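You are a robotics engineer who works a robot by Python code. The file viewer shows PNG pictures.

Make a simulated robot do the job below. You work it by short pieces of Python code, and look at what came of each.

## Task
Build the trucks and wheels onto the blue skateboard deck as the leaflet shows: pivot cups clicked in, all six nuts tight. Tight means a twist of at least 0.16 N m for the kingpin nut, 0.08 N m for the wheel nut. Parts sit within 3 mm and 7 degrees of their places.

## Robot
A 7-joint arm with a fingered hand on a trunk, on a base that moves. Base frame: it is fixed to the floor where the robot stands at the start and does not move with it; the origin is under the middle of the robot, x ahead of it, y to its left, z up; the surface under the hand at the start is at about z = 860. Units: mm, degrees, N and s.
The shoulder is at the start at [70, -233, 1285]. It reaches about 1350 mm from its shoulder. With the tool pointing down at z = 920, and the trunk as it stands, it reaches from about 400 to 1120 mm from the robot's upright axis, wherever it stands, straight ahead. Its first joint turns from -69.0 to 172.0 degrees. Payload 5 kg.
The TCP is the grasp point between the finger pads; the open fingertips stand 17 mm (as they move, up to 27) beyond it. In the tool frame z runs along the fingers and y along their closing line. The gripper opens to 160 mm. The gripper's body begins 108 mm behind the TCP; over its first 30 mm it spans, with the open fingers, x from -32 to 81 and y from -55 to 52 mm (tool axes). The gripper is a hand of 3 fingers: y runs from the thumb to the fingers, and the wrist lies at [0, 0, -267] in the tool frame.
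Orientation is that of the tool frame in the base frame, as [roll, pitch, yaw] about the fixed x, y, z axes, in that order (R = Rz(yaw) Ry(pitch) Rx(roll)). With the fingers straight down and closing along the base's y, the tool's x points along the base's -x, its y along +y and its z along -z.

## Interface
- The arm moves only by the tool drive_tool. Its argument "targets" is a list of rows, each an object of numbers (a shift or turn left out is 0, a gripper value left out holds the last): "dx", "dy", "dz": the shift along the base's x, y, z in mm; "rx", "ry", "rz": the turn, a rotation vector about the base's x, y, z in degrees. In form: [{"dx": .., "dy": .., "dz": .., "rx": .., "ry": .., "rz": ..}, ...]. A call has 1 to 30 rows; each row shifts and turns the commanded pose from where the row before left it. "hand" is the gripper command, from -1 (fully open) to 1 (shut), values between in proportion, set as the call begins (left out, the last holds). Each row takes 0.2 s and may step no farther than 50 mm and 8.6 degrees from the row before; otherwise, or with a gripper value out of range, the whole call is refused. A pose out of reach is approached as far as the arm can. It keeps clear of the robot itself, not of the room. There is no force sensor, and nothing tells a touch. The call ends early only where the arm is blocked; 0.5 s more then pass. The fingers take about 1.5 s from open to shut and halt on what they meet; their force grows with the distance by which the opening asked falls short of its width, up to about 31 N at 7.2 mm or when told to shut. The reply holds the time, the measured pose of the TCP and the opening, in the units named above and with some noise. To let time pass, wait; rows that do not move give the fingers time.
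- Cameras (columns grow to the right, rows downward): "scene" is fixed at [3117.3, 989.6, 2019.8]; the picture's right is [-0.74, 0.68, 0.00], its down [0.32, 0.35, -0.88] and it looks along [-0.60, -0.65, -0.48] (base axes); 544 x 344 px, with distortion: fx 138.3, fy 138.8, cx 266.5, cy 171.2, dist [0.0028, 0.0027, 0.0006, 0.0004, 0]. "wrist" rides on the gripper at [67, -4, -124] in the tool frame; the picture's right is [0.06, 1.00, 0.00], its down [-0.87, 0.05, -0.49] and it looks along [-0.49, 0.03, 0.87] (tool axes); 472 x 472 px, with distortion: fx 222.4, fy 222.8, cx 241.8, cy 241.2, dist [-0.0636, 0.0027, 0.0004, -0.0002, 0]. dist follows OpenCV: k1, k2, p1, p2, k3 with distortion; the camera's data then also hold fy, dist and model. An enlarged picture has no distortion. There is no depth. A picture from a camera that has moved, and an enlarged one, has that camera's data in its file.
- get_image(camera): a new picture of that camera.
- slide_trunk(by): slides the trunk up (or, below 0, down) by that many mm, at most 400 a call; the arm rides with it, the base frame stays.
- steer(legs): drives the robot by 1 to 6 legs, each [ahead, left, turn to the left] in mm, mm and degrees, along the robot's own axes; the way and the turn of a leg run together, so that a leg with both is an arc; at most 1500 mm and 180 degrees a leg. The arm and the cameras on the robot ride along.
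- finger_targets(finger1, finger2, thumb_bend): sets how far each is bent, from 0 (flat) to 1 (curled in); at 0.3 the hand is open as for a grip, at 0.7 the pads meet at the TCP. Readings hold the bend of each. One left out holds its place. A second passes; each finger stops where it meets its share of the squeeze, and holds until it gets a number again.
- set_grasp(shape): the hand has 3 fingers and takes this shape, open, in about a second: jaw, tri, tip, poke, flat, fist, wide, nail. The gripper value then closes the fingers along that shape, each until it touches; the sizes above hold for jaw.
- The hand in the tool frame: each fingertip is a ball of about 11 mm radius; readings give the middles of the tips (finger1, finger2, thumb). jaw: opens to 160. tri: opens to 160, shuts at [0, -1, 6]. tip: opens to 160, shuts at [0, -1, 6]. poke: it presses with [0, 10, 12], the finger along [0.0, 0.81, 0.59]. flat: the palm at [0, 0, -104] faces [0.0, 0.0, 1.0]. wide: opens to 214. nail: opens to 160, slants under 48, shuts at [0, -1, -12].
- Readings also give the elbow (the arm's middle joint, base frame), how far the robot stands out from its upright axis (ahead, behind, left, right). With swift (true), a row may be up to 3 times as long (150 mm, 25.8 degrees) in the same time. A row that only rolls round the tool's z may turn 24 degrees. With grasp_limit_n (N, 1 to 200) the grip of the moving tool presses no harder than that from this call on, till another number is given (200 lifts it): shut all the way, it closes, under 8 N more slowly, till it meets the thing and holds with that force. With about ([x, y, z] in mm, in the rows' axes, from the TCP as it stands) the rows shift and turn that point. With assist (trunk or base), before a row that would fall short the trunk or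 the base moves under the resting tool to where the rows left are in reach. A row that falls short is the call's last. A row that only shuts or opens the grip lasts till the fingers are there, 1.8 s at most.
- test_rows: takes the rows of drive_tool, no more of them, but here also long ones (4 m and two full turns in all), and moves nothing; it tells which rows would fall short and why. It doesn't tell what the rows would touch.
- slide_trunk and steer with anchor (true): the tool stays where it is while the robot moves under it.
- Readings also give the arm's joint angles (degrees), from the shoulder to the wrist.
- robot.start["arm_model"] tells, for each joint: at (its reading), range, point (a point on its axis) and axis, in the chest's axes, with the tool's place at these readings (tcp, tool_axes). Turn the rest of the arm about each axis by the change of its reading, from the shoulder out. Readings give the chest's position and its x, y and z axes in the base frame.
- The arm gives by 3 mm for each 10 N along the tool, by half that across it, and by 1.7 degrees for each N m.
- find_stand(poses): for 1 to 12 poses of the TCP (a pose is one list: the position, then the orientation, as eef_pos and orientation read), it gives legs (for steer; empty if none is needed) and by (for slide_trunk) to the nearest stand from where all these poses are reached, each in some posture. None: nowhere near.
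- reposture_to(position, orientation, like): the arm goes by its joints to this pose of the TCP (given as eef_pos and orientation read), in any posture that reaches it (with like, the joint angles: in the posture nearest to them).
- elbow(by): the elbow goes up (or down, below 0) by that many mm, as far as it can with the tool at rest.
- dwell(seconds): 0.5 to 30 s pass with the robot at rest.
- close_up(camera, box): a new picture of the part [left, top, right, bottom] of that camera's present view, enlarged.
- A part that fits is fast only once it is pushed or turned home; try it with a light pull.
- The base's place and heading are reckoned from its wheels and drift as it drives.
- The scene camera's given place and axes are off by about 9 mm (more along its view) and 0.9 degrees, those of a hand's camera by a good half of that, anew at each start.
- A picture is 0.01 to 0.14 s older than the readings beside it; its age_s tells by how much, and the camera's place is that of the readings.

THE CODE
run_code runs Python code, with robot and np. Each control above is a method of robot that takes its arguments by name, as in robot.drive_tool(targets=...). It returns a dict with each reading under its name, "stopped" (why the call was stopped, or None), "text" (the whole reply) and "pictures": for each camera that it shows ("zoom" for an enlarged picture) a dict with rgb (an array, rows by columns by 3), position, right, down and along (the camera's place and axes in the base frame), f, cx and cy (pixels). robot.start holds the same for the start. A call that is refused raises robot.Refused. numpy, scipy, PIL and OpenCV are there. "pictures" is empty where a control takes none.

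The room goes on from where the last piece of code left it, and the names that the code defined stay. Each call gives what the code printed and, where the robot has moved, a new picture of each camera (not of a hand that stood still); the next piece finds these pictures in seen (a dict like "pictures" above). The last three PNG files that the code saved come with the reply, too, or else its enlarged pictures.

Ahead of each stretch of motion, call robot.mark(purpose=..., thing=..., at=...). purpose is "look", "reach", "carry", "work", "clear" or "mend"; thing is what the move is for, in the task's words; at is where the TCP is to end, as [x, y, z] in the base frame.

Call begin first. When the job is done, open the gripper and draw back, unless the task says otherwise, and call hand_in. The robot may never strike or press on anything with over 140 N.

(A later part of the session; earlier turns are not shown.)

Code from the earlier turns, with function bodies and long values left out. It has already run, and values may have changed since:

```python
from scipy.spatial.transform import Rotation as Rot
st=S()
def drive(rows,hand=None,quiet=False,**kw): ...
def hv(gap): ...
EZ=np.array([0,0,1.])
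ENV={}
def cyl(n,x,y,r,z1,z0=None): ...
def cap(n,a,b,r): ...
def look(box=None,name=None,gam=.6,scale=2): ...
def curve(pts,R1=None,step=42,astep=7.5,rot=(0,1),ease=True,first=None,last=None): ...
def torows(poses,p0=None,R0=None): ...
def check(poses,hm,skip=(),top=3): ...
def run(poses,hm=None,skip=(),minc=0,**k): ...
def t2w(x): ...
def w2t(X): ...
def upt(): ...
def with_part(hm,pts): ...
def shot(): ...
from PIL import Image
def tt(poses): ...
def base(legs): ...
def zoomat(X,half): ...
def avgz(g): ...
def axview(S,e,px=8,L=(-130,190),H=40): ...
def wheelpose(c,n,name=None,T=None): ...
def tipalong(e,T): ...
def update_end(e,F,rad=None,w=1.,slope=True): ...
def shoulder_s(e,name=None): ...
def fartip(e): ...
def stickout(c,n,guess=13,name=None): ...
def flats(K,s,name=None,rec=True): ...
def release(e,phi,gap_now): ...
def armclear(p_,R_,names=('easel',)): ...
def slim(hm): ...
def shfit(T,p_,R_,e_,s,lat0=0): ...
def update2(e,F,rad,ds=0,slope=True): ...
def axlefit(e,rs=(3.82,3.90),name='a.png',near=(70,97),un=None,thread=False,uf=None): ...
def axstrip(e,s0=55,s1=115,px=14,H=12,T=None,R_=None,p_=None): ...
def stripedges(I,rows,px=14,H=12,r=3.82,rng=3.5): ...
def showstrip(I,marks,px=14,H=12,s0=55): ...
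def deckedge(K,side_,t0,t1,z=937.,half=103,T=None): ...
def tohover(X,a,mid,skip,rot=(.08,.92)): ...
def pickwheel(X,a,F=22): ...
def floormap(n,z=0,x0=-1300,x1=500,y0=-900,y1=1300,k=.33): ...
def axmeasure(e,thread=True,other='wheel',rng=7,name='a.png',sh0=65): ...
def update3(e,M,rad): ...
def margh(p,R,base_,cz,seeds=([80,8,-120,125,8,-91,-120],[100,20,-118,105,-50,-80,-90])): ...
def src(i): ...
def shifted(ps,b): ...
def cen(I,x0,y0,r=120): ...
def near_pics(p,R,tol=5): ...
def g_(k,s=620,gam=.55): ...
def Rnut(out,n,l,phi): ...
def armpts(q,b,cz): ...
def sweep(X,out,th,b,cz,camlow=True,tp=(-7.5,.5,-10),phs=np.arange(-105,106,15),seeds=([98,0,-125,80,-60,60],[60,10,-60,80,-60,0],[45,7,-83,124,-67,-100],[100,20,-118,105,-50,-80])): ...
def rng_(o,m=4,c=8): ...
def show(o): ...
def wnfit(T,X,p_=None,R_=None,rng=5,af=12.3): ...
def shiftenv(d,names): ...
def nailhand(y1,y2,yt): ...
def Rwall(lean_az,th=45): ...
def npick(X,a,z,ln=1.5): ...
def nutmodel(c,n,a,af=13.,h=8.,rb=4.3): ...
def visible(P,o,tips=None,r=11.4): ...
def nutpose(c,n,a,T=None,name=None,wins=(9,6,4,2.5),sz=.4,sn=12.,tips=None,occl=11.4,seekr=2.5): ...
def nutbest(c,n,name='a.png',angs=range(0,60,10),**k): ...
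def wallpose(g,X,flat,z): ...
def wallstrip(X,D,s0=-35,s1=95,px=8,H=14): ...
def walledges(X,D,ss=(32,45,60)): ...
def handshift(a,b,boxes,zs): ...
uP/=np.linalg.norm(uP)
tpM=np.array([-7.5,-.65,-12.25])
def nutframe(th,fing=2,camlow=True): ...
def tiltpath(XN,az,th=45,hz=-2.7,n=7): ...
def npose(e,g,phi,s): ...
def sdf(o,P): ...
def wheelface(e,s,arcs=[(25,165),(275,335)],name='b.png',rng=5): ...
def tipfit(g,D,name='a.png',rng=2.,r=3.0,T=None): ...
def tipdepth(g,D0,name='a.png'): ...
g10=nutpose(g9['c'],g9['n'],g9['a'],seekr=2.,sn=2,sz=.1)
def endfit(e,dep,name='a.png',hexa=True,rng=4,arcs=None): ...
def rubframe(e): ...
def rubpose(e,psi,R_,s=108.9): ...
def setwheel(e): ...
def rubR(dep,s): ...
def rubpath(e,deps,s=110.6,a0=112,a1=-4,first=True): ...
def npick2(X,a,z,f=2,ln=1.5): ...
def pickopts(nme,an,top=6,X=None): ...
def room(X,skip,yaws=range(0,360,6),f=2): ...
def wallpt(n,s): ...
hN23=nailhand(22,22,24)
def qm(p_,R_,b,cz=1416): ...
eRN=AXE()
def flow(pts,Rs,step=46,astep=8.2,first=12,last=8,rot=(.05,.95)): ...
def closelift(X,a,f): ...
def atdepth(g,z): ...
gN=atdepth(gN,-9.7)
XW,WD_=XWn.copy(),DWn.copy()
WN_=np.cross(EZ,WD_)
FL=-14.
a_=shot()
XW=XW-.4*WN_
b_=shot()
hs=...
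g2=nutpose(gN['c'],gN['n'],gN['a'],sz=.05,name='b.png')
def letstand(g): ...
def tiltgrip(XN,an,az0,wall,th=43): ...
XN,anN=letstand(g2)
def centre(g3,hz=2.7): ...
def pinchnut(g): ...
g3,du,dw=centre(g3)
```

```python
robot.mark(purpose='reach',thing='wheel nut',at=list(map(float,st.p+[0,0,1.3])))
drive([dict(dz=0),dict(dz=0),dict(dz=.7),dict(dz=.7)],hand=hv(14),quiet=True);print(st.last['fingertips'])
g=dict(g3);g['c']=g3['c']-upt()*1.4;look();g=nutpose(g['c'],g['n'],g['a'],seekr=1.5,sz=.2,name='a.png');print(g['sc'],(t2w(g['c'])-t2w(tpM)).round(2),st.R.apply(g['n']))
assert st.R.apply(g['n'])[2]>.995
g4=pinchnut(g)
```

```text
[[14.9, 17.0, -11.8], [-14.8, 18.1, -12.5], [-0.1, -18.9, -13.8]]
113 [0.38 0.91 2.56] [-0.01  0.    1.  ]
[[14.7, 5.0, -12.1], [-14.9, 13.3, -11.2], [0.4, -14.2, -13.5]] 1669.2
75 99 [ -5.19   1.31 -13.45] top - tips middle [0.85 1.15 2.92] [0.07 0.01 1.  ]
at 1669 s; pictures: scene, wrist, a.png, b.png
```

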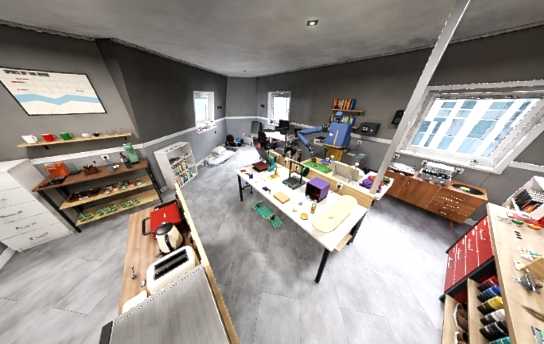

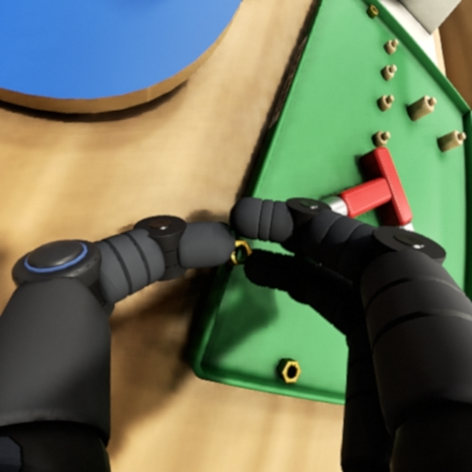

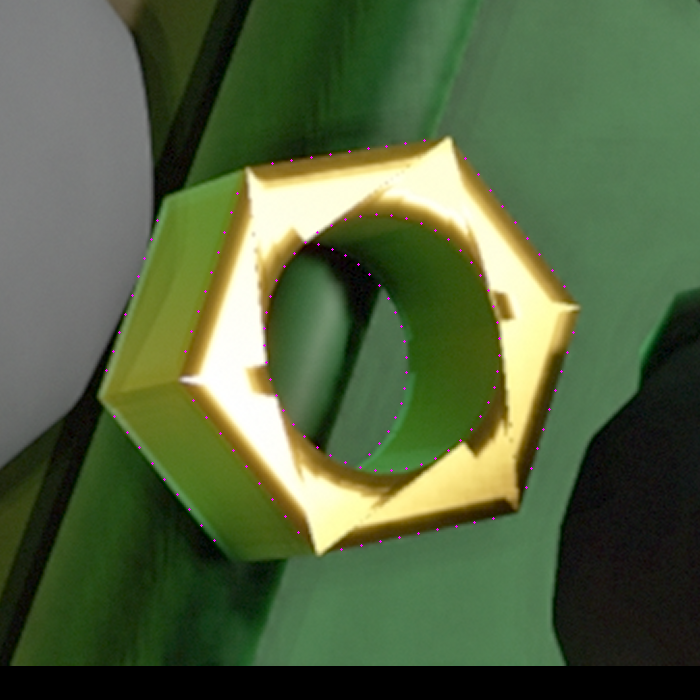

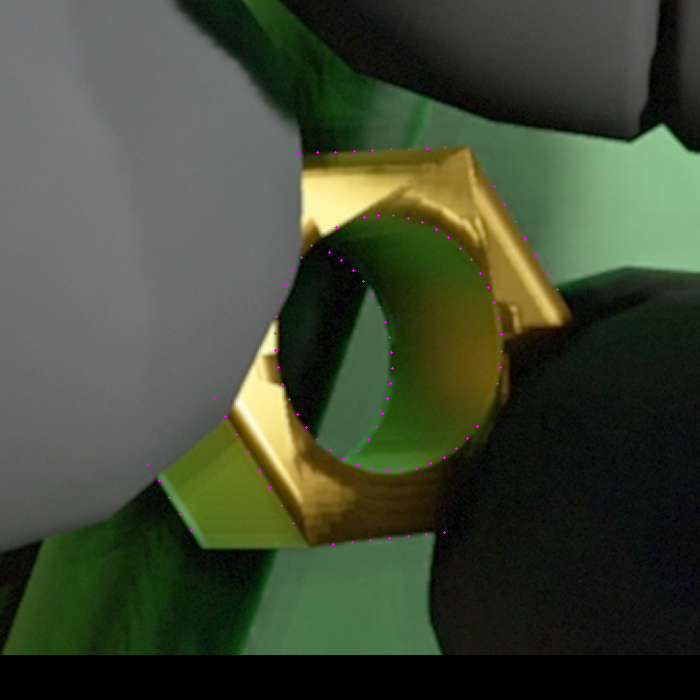

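```python
del ENV['wnut'];g=g4;e=eRN;hNt=with_part(nailhand(6,13,14),[(*(g['c']-4*g['n']),5)])
robot.mark(purpose='carry',thing='wheel nut',at=list(map(float,npose(e,g,90,102)[0])))
run(curve([st.p+[0,0,16],[712,-120,965],[700,-60,1020]],st.R,step=36,first=7,last=12),hNt,['wallN','floor','bench'],minc=5)
def trial(ps): return tt(ps)[:190].replace('\n',' ')
for b in([-30,-200],[-45,-200],[-20,-150]):
    d=np.r_[np.array(st.last['robot x, y, heading'][:2])-b,0]
    for ph0,ph1 in((20,55),(75,135),(90,150)):
        P1=npose(e,g,ph0,126);P1=(P1[0]+d,P1[1]);ps=flow([np.array([480,-70,1030])+d,P1[0]+[-18,-25,6],P1[0]],[P1[1]],rot=(0,.8))
        print(b,ph0,len(ps),trial(ps[1::2]+[P1]+shifted([npose(e,g,ph,102) for ph in np.linspace(ph0,ph1,5)],b)))
```

```text
clear [(38.0, 'toolstem', 'f21', 0), (50.8, 'tailR5', 'th1', 2), (50.8, 'wnutA', 'f21', 0)] 7
t 1670.9 cmd [ 700.  -60. 1020.] meas-cmd [ 2.29 -2.26  1.59] rot [ 0.19  0.07 -0.31] gap 1.0 q [83, 46, -100, 129, -37, -18, 147] 
[-30, -200] 20 18 would fall short: row 8, 9, 10, 11, 12, 13, 14, 15 (row 8: joint 2, 5 at its end (1 is at the shoulder); short by 44.0 mm and 9.0 degrees; another posture of the arm reaches the last pose; w
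[-30, -200] 75 16 every row is in reach fingertips at the last pose, as now bent (base frame): [[588.0, 174.0, 996.0], [601.0, 147.0, 1005.0], [603.0, 165.0, 979.0]]
[-30, -200] 90 15 every row is in reach fingertips at the last pose, as now bent (base frame): [[588.0, 173.0, 1000.0], [601.0, 145.0, 1002.0], [603.0, 169.0, 982.0]]
[-45, -200] 20 18 would fall short: row 8, 9, 10 (row 8: joint 2, 5 at its end (1 is at the shoulder); short by 33.0 mm and 8.0 degrees; another posture of the arm reaches the last pose; with assist the robot
[-45, -200] 75 16 every row is in reach fingertips at the last pose, as now bent (base frame): [[603.0, 174.0, 996.0], [616.0, 147.0, 1005.0], [618.0, 165.0, 979.0]]
[-45, -200] 90 15 every row is in reach fingertips at the last pose, as now bent (base frame): [[603.0, 173.0, 1000.0], [615.0, 144.0, 1002.0], [618.0, 169.0, 982.0]]
[-20, -150] 20 18 would fall short: row 8, 9, 10, 11, 12, 13, 14, 15 (row 8: joint 2, 5 at its end (1 is at the shoulder); short by 52.0 mm and 12.0 degrees; another posture of the arm reaches the last pose; 
[-20, -150] 75 16 would fall short: row 3, 4, 5, 6 (row 3: joint 4 at its end (1 is at the shoulder); short by 14.0 mm and 7.0 degrees; another posture of the arm reaches the last pose; with assist the robot 
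[-20, -150] 90 15 would fall short: row 3, 4, 5 (row 3: joint 4 at its end (1 is at the shoulder); short by 20.0 mm and 11.0 degrees; another posture of the arm reaches the last pose; with assist the robot lo
at 1671 s; pictures: scene, wrist
```

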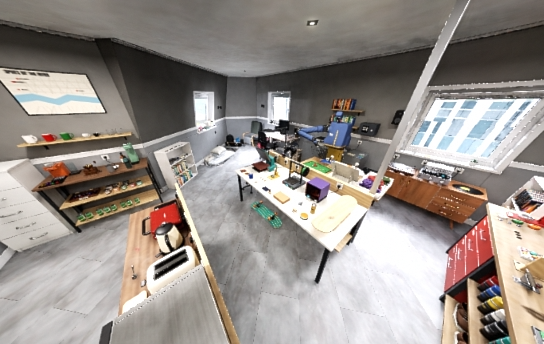

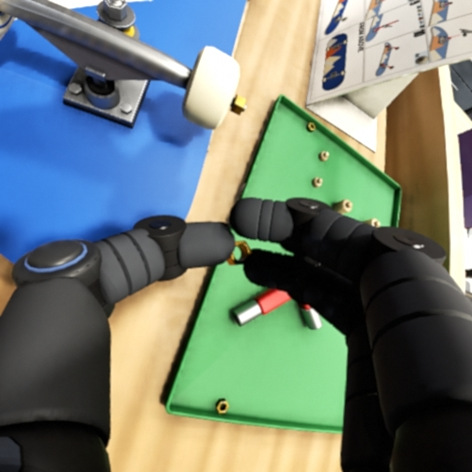

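```python
r=base([[-119,-100,0]]);PH0=75
P1=npose(e,g,PH0,127);ps=flow([[480,-70,1030],P1[0]+[-18,-25,6],P1[0]],[P1[1]],rot=(0,.8),last=5);cap('haxleR',e.A-e.out*108,e.A+e.out*108,3.9)
r=run(ps+[ps[-1]],hNt,[],minc=5);print(r['elbow'],r['fingertips'])
def nutcheck(g,**k):
    g2=nutpose(g['c'],g['n'],g['a'],seekr=1.5,sn=k.get('sn',3),sz=.1,name=k.get('name'));print('nut in hand',g2['c'].round(2),g2['sc'],'moved',(g2['c']-g['c']).round(2),round(np.degrees(np.arccos(min(1,g2['n']@g['n']))),1));return g2
g5=nutcheck(g,name='a.png');sw,off=wheelface(e,97,rng=8)
```

```text
base [84.4, -101.4, -0.6] -> [-37.5, -200.5, -0.6]  cmd [ 576.67 -163.2  1020.  ] meas-cmd [ 2.39 -2.03  1.01] [ 0.24 -0.04 -0.32] t 1672.8
clear [(11.9, 'haxleR', 'nail', 15), (19.8, 'wheelRN', 'th2', 15), (22.5, 'deck', 'th1', 15)] 17
t 1677.1 cmd [464.78  73.58 984.87] meas-cmd [ 3.86 -0.76  3.56] rot [0.6  0.09 0.31] gap 0.9 q [26, 18, -94, 125, 54, -40, -44] 
[271.6, -572.9, 924.0] [[14.7, 5.0, -12.1], [-15.0, 13.1, -11.1], [0.4, -14.2, -13.5]]
nut in hand [ -4.8    1.1  -13.24] 75 moved [ 0.39 -0.21  0.21] 1.4
wheel face s 104.0 off axis [-0.14 -1.7  -3.87] 0.17
at 1677 s; pictures: scene, wrist, a.png, b.png
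```

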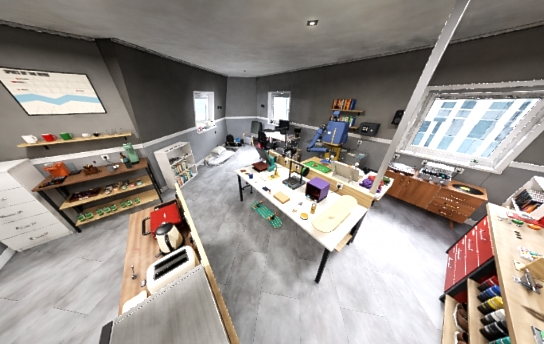

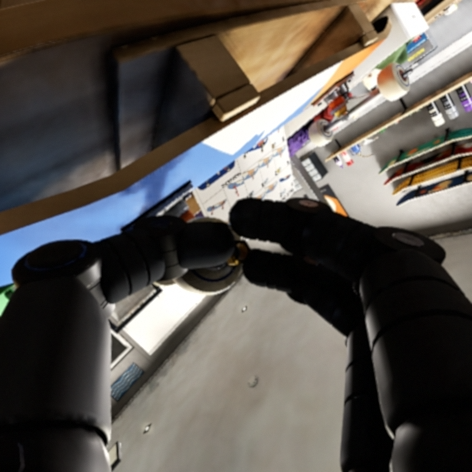

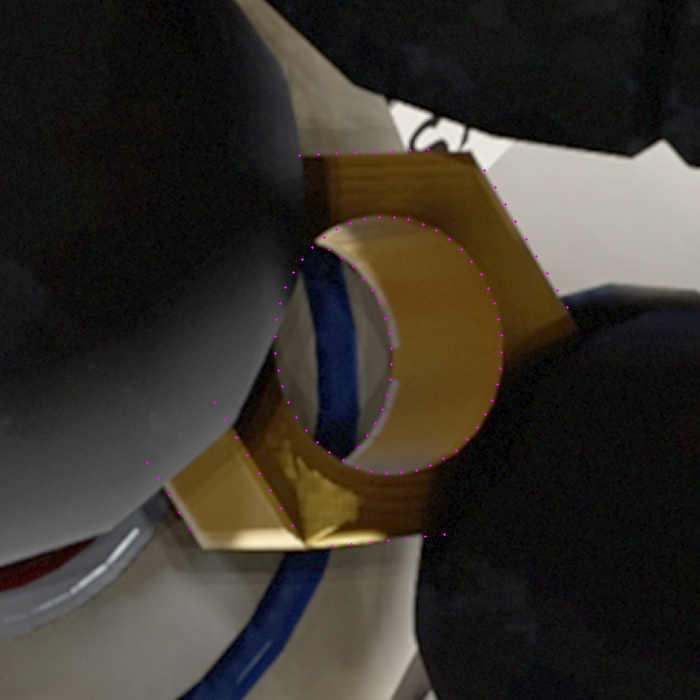

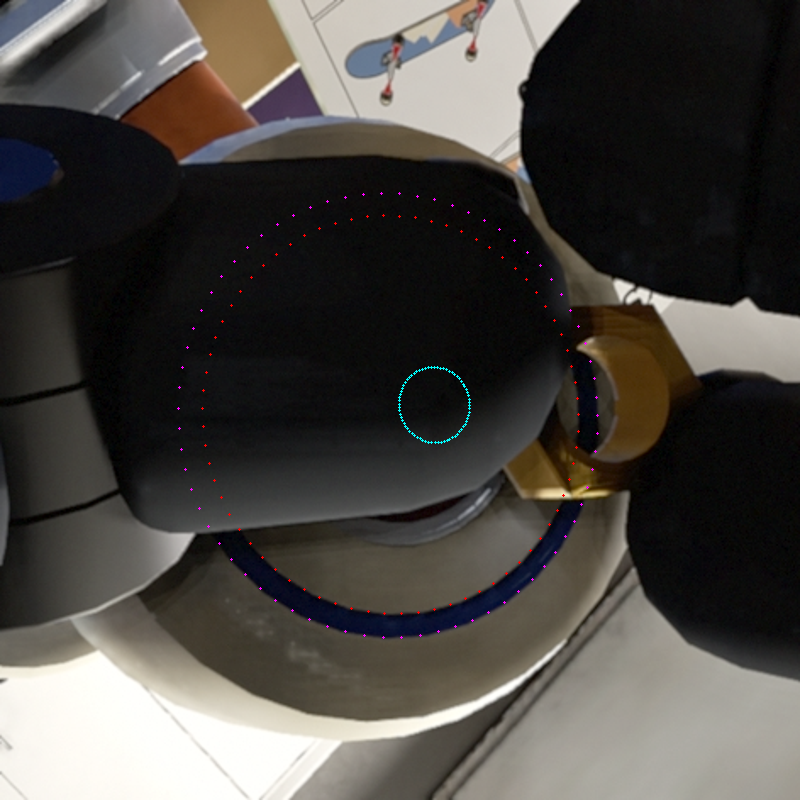

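```python
g=g5;e.A=e.A+e.out*(sw-97)+off+[0,0,.6];setwheel(e)
run([npose(e,g,PH0,s) for s in(119,117,116,116)])
g5=nutcheck(g);sw,off=wheelface(e,97,arcs=[(-12,150),(280,325)]);off2=tipfit(g5,4.5,rng=3)
```

```text
t 1677.9 cmd [468.92  71.27 981.99] meas-cmd [ 4.9  -1.02  3.74] rot [0.63 0.2  0.16] gap 0.9 q [26, 18, -94, 125, 55, -40, -47] 
nut in hand [ -4.77   1.12 -13.28] 72 moved [ 0.03  0.02 -0.04] 0.3
wheel face s 96.9 off axis [ 0.    0.19 -0.54] 0.2
tip off the nut axis [ 0.02  0.35 -0.21] per mm deeper [0.03 0.42 0.28] 0.223
at 1678 s; pictures: scene, wrist, b.png, a.png
```

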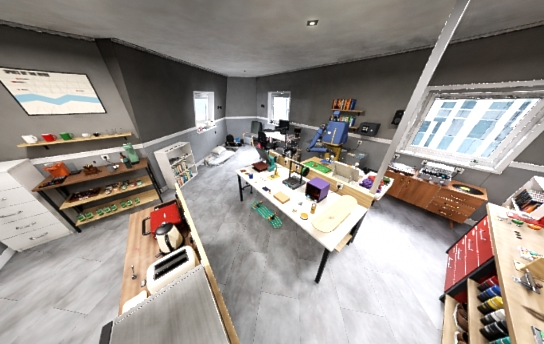

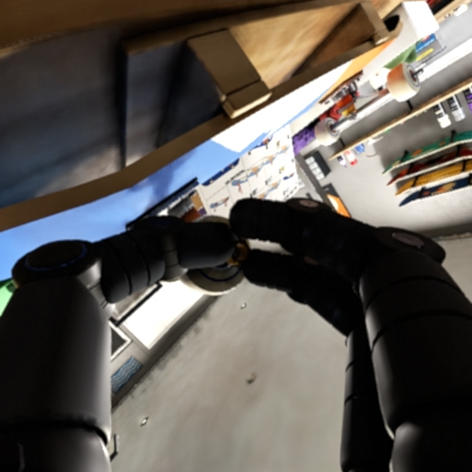

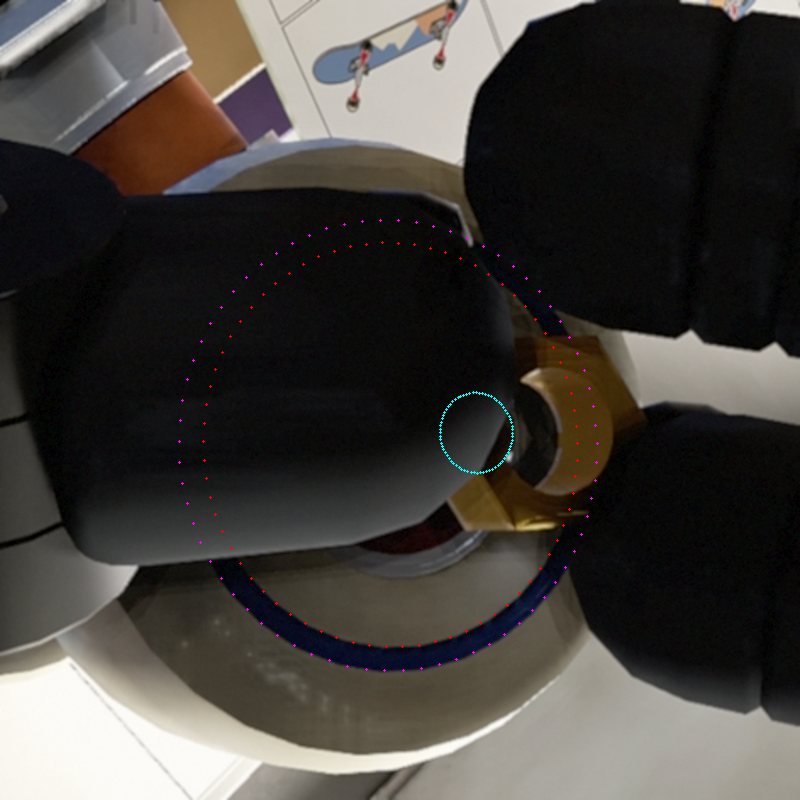

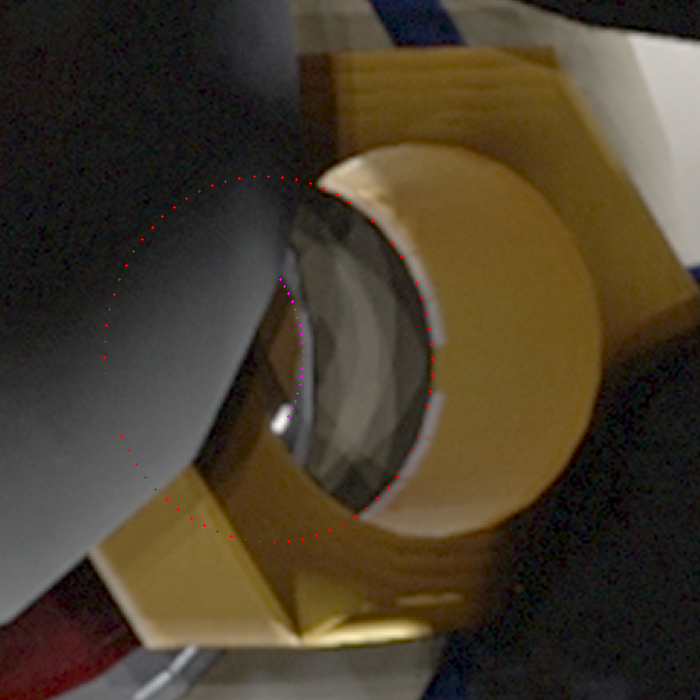

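```python
import inspect
import glob,os
fs=sorted(glob.glob('/workdir/runs/start0/*'))
g=g5;print(off2,off);e.A=e.A+.5*(off2-e.out*(off2@e.out))
robot.mark(purpose='work',thing='wheel nut',at=list(map(float,npose(e,g,PH0,102)[0])))
run([npose(e,g,PH0,s) for s in(114.5,113,112,112)])
g6=nutcheck(g);off2=tipfit(g6,.5,rng=2);sw,off=wheelface(e,97,arcs=[(-12,150),(280,325)])
```

```text
[ 0.02  0.35 -0.21] [ 0.    0.19 -0.54]
t 1678.8 cmd [472.96  71.22 981.82] meas-cmd [ 4.84 -1.67  1.73] rot [ 0.64  0.14 -0.07] gap 0.9 q [26, 18, -93, 124, 55, -40, -47] 
nut in hand [ -4.7    1.12 -13.37] 82 moved [ 0.07 -0.01 -0.09] 0.1
tip off the nut axis [-0.01 -0.07 -0.35] per mm deeper [0.03 0.42 0.28] 0.33
wheel face s 96.0 off axis [ 0.    0.13 -0.43] 0.24
at 1679 s; pictures: scene, wrist, a.png, b.png
```

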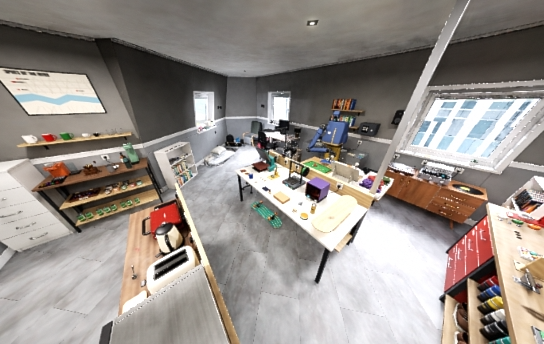

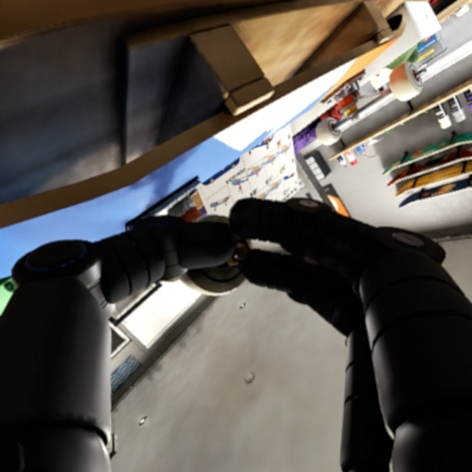

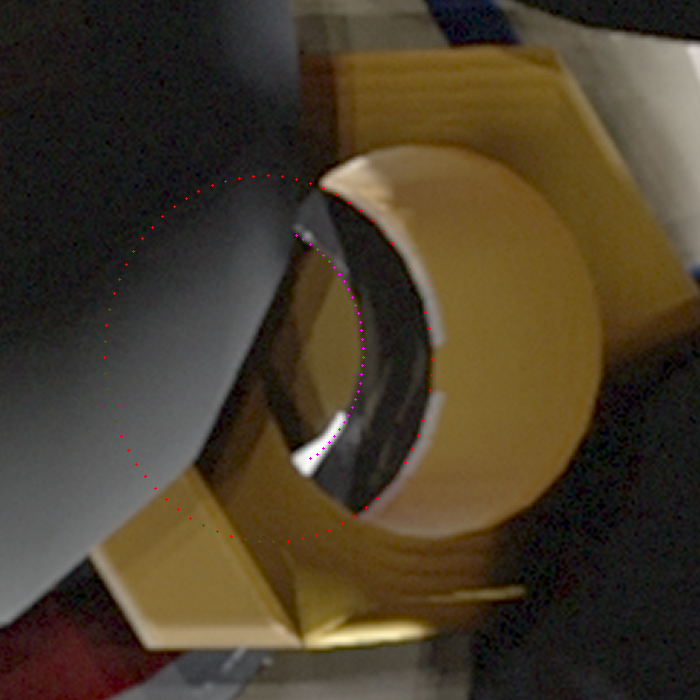

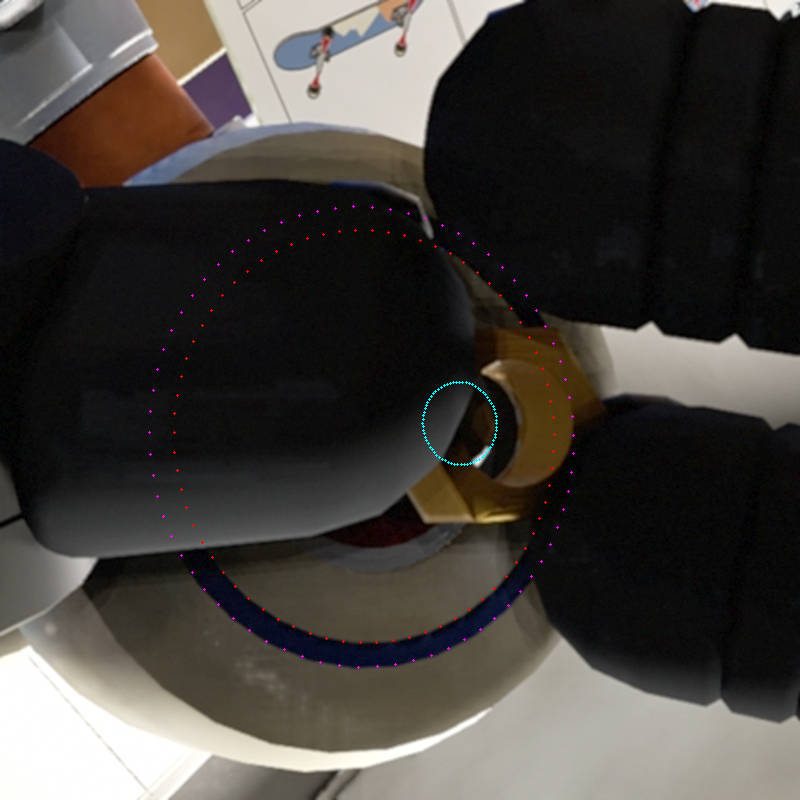

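```python
g=g6;e.A=e.A+[0,0.05,-.35]
run([npose(e,g,PH0,s) for s in(111,109.5,108,106.5,105,104,104)])
g7=nutcheck(g,sn=3);dep,off=tipdepth(g7,7);sw,_=wheelface(e,97,arcs=[(-12,150),(280,325)])
```

```text
t 1680.7 cmd [481.07  70.85 981.4 ] meas-cmd [ 4.49 -1.42  2.04] rot [ 0.47  0.02 -0.03] gap 1.6 q [26, 18, -93, 124, 54, -40, -46] 
nut in hand [ -4.77   0.82 -13.4 ] 71 moved [-0.07 -0.3  -0.03] 2.3
tip off the nut axis [ 0.03  0.49 -0.07] per mm deeper [0.02 0.42 0.24] 0.274
tip in the nut 7.82 sideways [ 0.02  0.15 -0.26]
wheel face s 96.9 off axis [-0.02 -0.21 -0.57] 0.21
at 1681 s; pictures: scene, wrist, a.png, b.png
```

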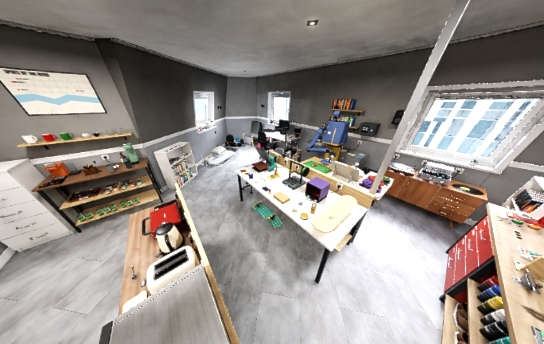

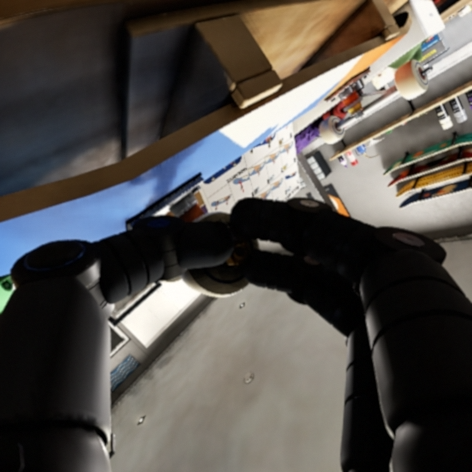

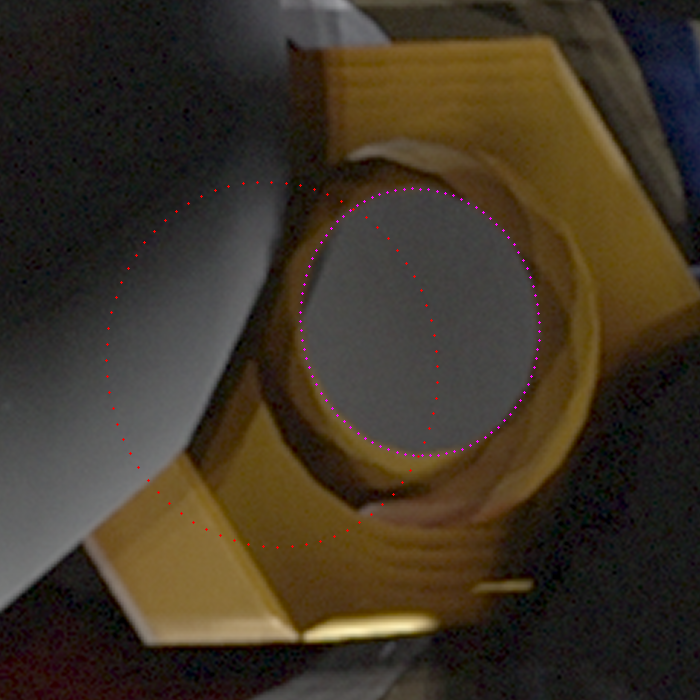

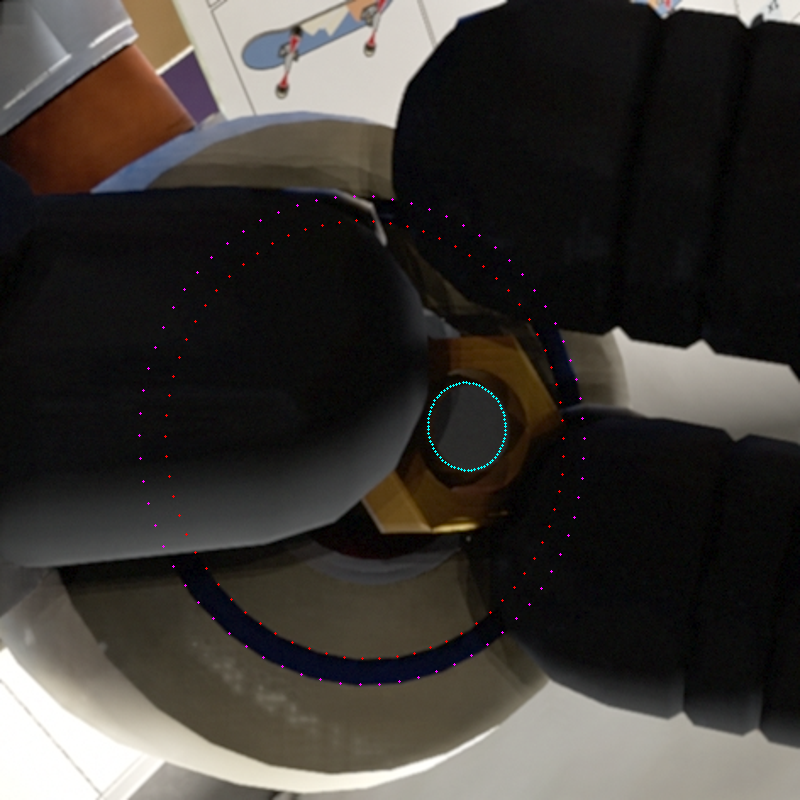

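```python
e.A=e.A+[0,0,-.3]
run([npose(e,g,PH0,s) for s in(103.2,102.4,101.9,101.9)])
g8=nutcheck(g7,sn=3);dep,off=tipdepth(g8,9.3);sw,_=wheelface(e,97,arcs=[(-12,150),(280,325)],name=None);print(st.last['fingertips'])
```

```text
t 1681.7 cmd [483.17  70.73 981.07] meas-cmd [ 2.97 -0.2   2.11] rot [ 0.45  0.08 -0.08] gap 1.4 q [27, 18, -94, 124, 54, -40, -45] 
nut in hand [ -4.85   1.27 -13.54] 59 moved [-0.08  0.45 -0.13] 2.1
tip off the nut axis [-0.02 -0.29 -0.56] per mm deeper [0.02 0.41 0.27] 0.26
tip in the nut 8.18 sideways [ 0.01  0.17 -0.26]
wheel face s 98.3 off axis [-0.05 -0.65 -1.15] 0.18
[[14.7, 5.0, -12.1], [-14.7, 13.0, -11.8], [0.4, -14.2, -13.5]]
at 1682 s; pictures: scene, wrist, a.png
```

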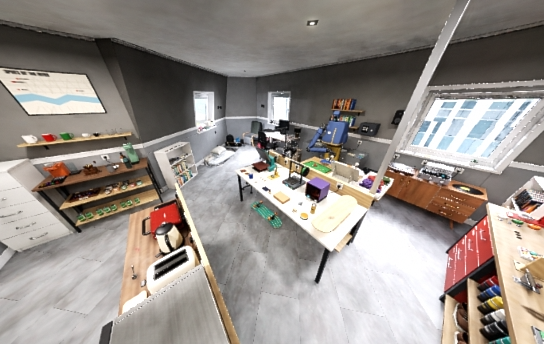

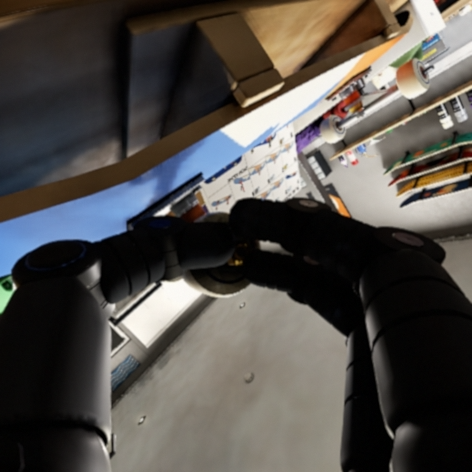

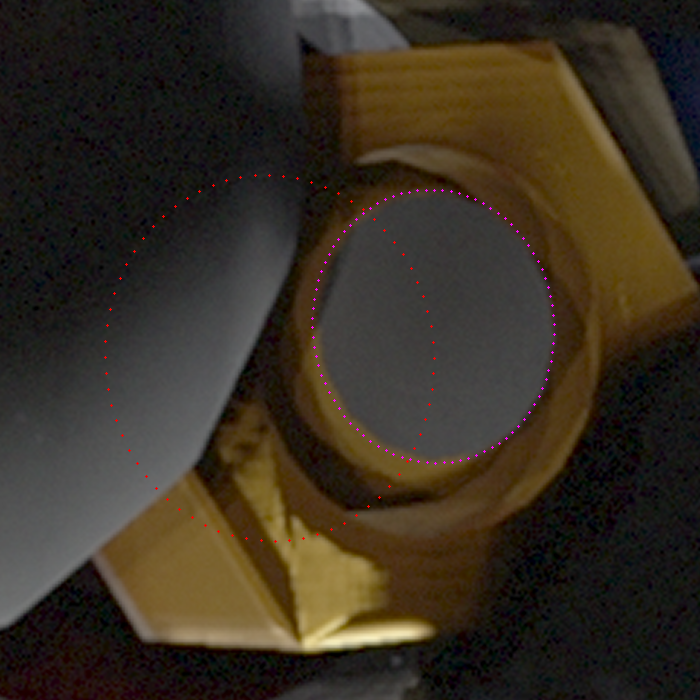

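```python
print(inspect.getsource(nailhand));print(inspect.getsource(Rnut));print(g8['n'],g8['c'],st.R.inv().apply(e.out))
tips=np.array(st.last['fingertips']);n_=st.R.inv().apply(e.out)
cb=g8['c']-8*g8['n']
print('tip centres above the inner face',((tips-cb)@n_).round(1),'radial',np.linalg.norm((tips-cb)-np.outer((tips-cb)@n_,n_),axis=1).round(1))
H=nailhand(5,13,14.2);print(type(H),np.array(H).shape if not isinstance(H,tuple) else [np.array(h).shape for h in H])
print(g10['c'],g10['n'],g10['a'],g8['a'])
T=zoomat(e.A+e.out*100,60);Image.fromarray(np.clip((T['rgb']/255.)**.5*255,0,255).astype('uint8')).resize((900,900)).save('a.png')
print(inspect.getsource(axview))
```

```text
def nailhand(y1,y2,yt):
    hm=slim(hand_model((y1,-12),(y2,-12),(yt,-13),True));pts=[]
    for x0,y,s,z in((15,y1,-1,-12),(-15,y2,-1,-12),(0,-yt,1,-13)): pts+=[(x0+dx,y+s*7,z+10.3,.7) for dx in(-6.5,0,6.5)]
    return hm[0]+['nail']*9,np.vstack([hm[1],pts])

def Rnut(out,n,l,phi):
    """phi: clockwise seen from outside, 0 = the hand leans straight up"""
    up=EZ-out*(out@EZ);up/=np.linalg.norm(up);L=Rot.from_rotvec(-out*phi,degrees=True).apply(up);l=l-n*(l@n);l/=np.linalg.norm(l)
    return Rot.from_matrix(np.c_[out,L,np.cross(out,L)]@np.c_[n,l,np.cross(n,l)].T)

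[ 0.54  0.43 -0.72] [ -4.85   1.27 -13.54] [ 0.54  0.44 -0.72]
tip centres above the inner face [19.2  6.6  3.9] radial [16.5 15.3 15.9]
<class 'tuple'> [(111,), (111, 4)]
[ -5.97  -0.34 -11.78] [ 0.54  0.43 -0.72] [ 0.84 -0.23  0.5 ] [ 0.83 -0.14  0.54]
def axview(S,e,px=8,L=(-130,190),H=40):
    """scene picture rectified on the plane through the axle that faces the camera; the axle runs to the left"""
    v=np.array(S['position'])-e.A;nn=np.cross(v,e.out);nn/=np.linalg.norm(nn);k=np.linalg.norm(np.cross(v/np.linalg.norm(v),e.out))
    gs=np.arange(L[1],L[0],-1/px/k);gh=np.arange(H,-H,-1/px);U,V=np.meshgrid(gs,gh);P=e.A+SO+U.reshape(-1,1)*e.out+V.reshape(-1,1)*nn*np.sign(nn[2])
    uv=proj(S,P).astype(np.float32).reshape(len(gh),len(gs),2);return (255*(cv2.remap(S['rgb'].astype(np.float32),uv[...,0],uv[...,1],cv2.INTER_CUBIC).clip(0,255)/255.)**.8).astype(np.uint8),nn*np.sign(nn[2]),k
at 1682 s; pictures: a.png
```

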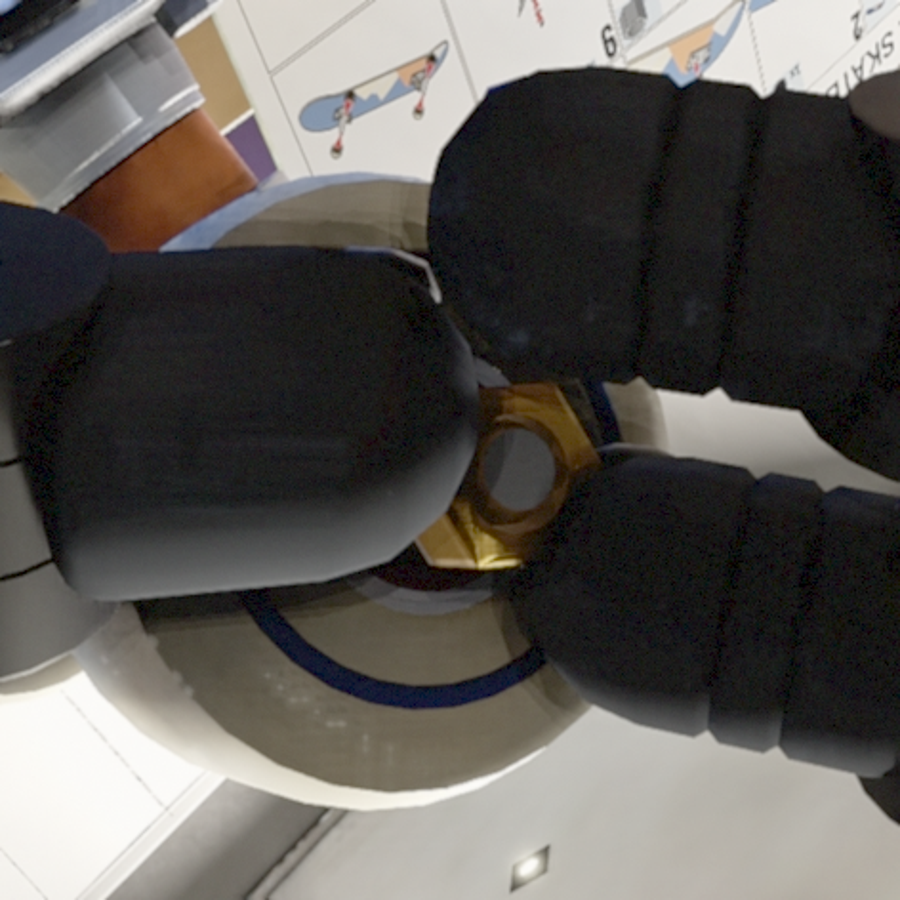

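```python
def tilted(g,th):
    tips=np.array(st.last['fingertips']);n=g['n'];u=tips[1]-tips[2];u-=n*(u@n);u/=np.linalg.norm(u);n2=Rot.from_rotvec(-np.cross(n,u)*th,degrees=True).apply(n)
    g2=dict(g);g2['n']=n2;g2['c']=g['c']-4*n+4*n2;print('tips above the inner face',((tips-g2['c']+8*n2)@n2).round(1));return g2
gt=[tilted(g,th) for th in(1.7,3.4,5)]
e.A=e.A+[0,-.2,-.3]
ps=[npose(e,g_t,PH0,s) for g_t,s in zip(gt+[gt[-1]]*2,(102.2,102.2,102,101.7,101.7))]
print(check(ps,hNt,[],5))
run(ps)
g9=nutpose(g8['c'],g8['n'],g8['a'],seekr=1.5,sn=5,sz=.1);print(g9['c'],g9['n'],g9['sc'],'axis off',round(np.degrees(np.arccos(st.R.apply(g9['n'])@e.out)),1));dep,off=tipdepth(g9,9.3);sw,_=wheelface(e,97,arcs=[(-12,150),(280,325)],name=None);print(st.last['fingertips'])
```

```text
tips above the inner face [19.5  6.3  4.5]
tips above the inner face [19.7  5.8  5. ]
tips above the inner face [19.8  5.4  5.4]
[(-4.6, 'wheelRN', 'th2', 0), (-2.8, 'haxleR', 'part', 3), (8.7, 'deck', 'th1', 3), (11.3, 'tailR0', 'th1', 0), (20.5, 'tailR1', 'th0', 0)]
t 1682.8 cmd [483.22  70.99 981.41] meas-cmd [ 2.92 -0.85  3.68] rot [ 0.24 -0.16  0.42] gap 1.5 q [26, 18, -92, 124, 54, -40, -39] 
[ -4.83  -0.03 -13.21] [ 0.6   0.38 -0.71] 61 axis off 1.4
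tip off the nut axis [0.01 0.14 0.01] per mm deeper [0.03 0.37 0.21] 0.298
tip in the nut 9.60 sideways [ 0.    0.03 -0.05]
wheel face s 96.9 off axis [-0.06 -0.83 -0.9 ] 0.15
[[14.7, 5.0, -12.1], [-14.7, 13.0, -11.8], [0.2, -14.0, -12.5]]
at 1683 s; pictures: scene, wrist, a.png
```

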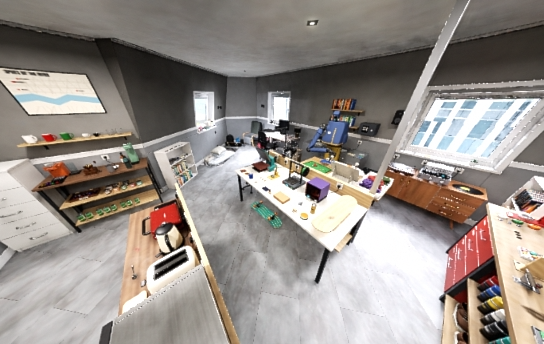

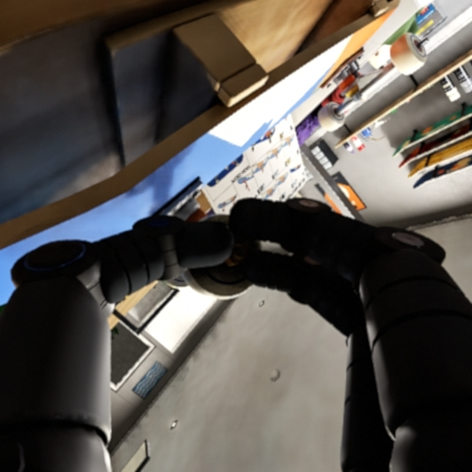

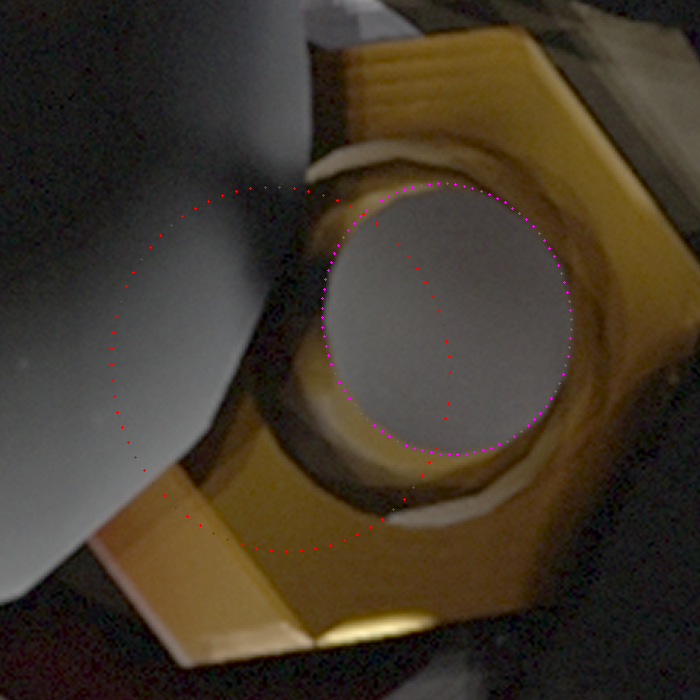

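```python
g=dict(g9);g['n']=st.R.inv().apply(e.out);s_=111.5-9.6;e.A=t2w(g['c']-8*g['n'])-e.out*s_+[0,0,0]
def phinow(e,g):
    return min(np.arange(-180,180,.1),key=lambda p:(Rnut(e.out,g['n'],np.array([0,0,-1.]),p)*st.R.inv()).magnitude())
p0=phinow(e,g);print(p0,e.A,npose(e,g,p0,s_)[0]-st.p)
phs=[p0+k for k in(3,9,17,25,33,41,48,53,55)]
ps=[npose(e,g,ph,s_+.2-.15*(ph-p0)/55) for ph in phs];print(check(ps,hNt,[],5));print(tt(ps)[:200])
robot.mark(purpose='work',thing='wheel nut',at=list(map(float,ps[-1][0])))
r=run(ps+[ps[-1]]);print(r['fingertips'],r['elbow']);PH1=phs[-1]
g10=nutpose(g['c'],g['n'],g9['a'],seekr=2.,sn=2,sz=.1);print(g10['c'],g10['sc'],'moved in grip',((g10['c']-g['c'])).round(2),'turned in grip',round(np.degrees(np.arcsin(np.cross(g9['a'],g10['a'])@g['n'])),1));dep,off=tipdepth(g10,9.6)
```

```text
74.9999999999855 [585.71  54.37 985.66] [-0. -0. -0.]
[(-4.4, 'wheelRN', 'nail', 0), (-2.7, 'haxleR', 'part', 0), (-0.7, 'deck', 'th1', 6), (9.6, 'tailR0', 'th1', 1), (20.8, 'tailR1', 'th0', 1)]
every row is in reach
fingertips at the last pose, as now bent (base frame): [[468.0, 75.0, 993.0], [482.0, 48.0, 1001.0], [483.0, 67.0, 976.0]]
t 1684.9 cmd [483.32  70.87 992.82] meas-cmd [3.04 1.   1.38] rot [ 0.45 -0.13  0.12] gap 1.6 q [18, 14, -91, 104, 61, 11, 8] 
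[[15.4, 3.8, -13.3], [-14.7, 13.0, -11.8], [0.2, -14.0, -12.5]] [202.1, -529.7, 881.8]
[ -4.99  -0.01 -13.02] 70 moved in grip [-0.16  0.02  0.19] turned in grip 3.8
tip off the nut axis [0.01 0.07 0.12] per mm deeper [0.01 0.02 0.41] 0.275
tip in the nut 9.91 sideways [ 0.    0.06 -0.  ]
at 1685 s; pictures: scene, wrist, a.png
```

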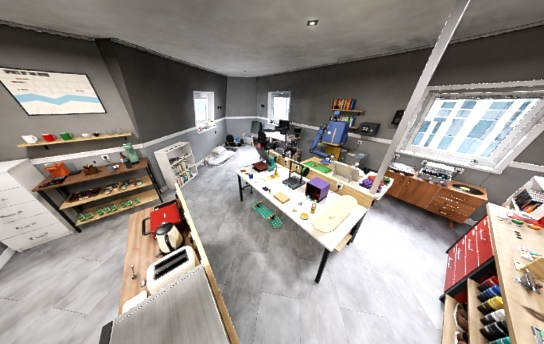

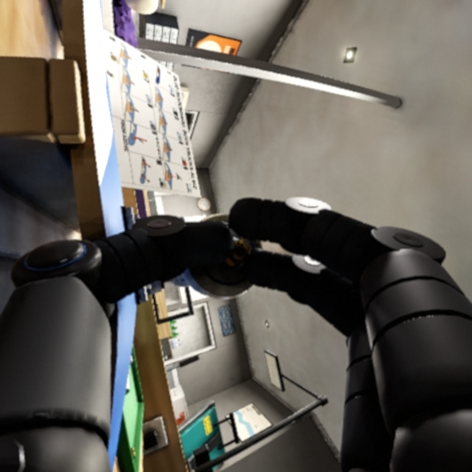

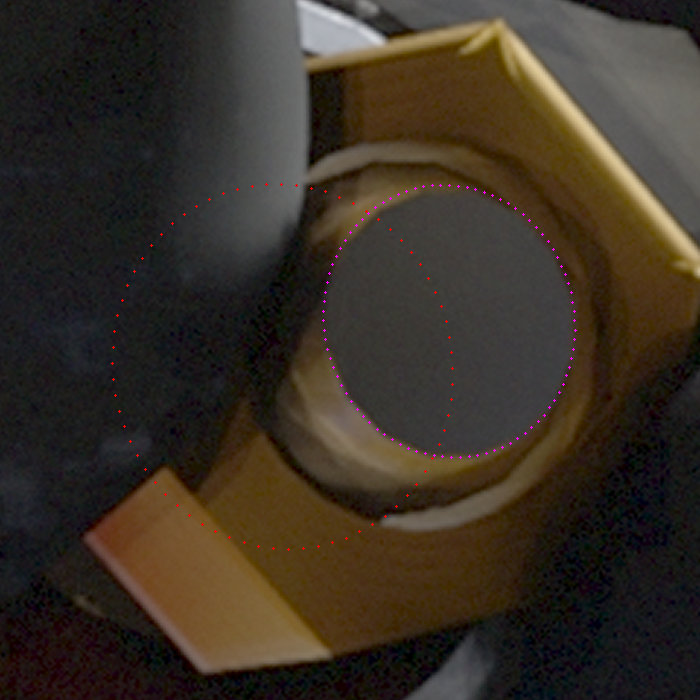

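```python
run([npose(e,g,PH1,s_+k) for k in(.8,2,2)]);print(st.last['fingertips'])
g11=nutpose(g10['c'],g10['n'],g10['a'],seekr=2.,sn=2,sz=.1);print(g11['c'],g11['sc'],'moved in grip',((g11['c']-g10['c'])).round(2),'along the axis',round((g11['c']-g10['c'])@g10['n'],2));dep,off=tipdepth(g11,9.9)
for op in(6,10,14,20):
    y=op/2+11
    print(op,[check([npose(e,g,PH1,s_+k)],nailhand(y,y,y),['wheelRN','haxleR'],5)[:1] for k in(2,6,12,20)])
print({k:v for k,v in ENV.items() if k in('deck','tailR0')})
```

```text
t 1685.7 cmd [481.37  70.98 992.84] meas-cmd [4.69 0.82 1.44] rot [ 0.48 -0.04  0.06] gap 0.7 q [18, 13, -91, 104, 61, 11, 8] 
[[15.4, 3.8, -13.3], [-14.7, 13.0, -11.8], [0.2, -14.0, -12.5]]
[ -5.04  -0.02 -12.93] 66 moved in grip [-0.05 -0.01  0.09] along the axis -0.09
tip off the nut axis [-0.   -0.03  0.1 ] per mm deeper [0.   0.03 0.4 ] 0.268
tip in the nut 10.14 sideways [-0.   -0.03  0.  ]
6 [[(1.3, 'deck', 'th1', 0)], [(2.5, 'deck', 'th1', 0)], [(4.3, 'deck', 'th1', 0)], [(6.7, 'deck', 'th1', 0)]]
10 [[(0.1, 'deck', 'th1', 0)], [(1.4, 'deck', 'th1', 0)], [(3.0, 'deck', 'th1', 0)], [(5.3, 'deck', 'th1', 0)]]
14 [[(-1.2, 'deck', 'th1', 0)], [(-0.1, 'deck', 'th1', 0)], [(1.6, 'deck', 'th1', 0)], [(4.0, 'deck', 'th1', 0)]]
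20 [[(-3.2, 'deck', 'th1', 0)], [(-2.0, 'deck', 'th1', 0)], [(-0.1, 'deck', 'th1', 0)], [(2.4, 'deck', 'th1', 0)]]
{'deck': ('box', array([601.67, 273.97, 930.  ]), array([[ 1.  ,  0.04,  0.  ],
       [-0.04,  1.  ,  0.  ],
       [ 0.  ,  0.  ,  1.  ]]), array([103.  , 267.58,   6.5 ])), 'tailR0': ('box', array([591.1 ,  -6.91, 923.  ]), array([[ 1.  ,  0.04,  0.  ],
       [-0.04,  1.  ,  0.  ],
       [ 0.  ,  0.  ,  1.  ]]), array([103. ,  13.5,  13. ]))}
at 1686 s; pictures: scene, wrist, a.png
```

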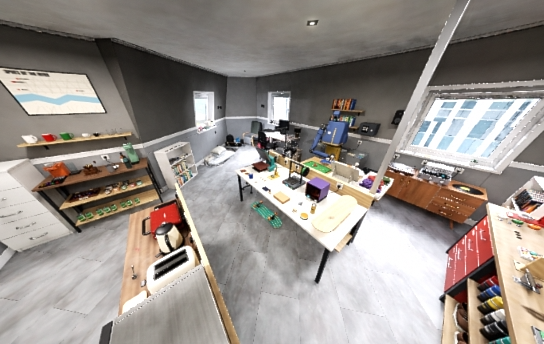

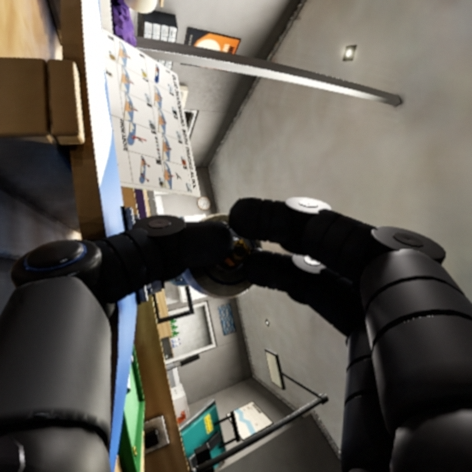

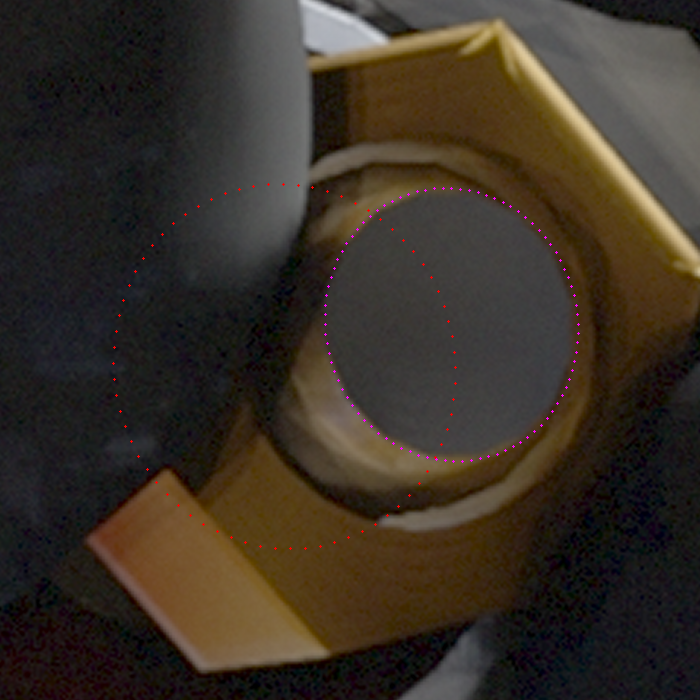

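```python
robot.mark(purpose='clear',thing='wheel nut',at=list(map(float,npose(e,g,PH1,s_+22)[0])))
ps=[npose(e,g,PH1,s_+k) for k in(2,3,5,9,14)]+[npose(e,g,PH1-4,s_+20),npose(e,g,PH1-6,s_+23)]
drive(torows(ps),hand=hv(14),quiet=True);look();print(st.last['fingertips'],st.last['clock'])
X_,nd=endfit(e,10)
```

```text
[[15.3, 17.6, -11.6], [-14.5, 17.3, -12.3], [-0.4, -19.5, -12.7]] 1689.0
tip off model: along 0.73 across [ 0.06  1.1  -0.3 ] wheel off tip [-0.02 -0.21 -0.31] res 0.22 0.38 | nut depth, flats (np.float64(9.8), 2)
at 1689 s; pictures: scene, wrist, a.png
```

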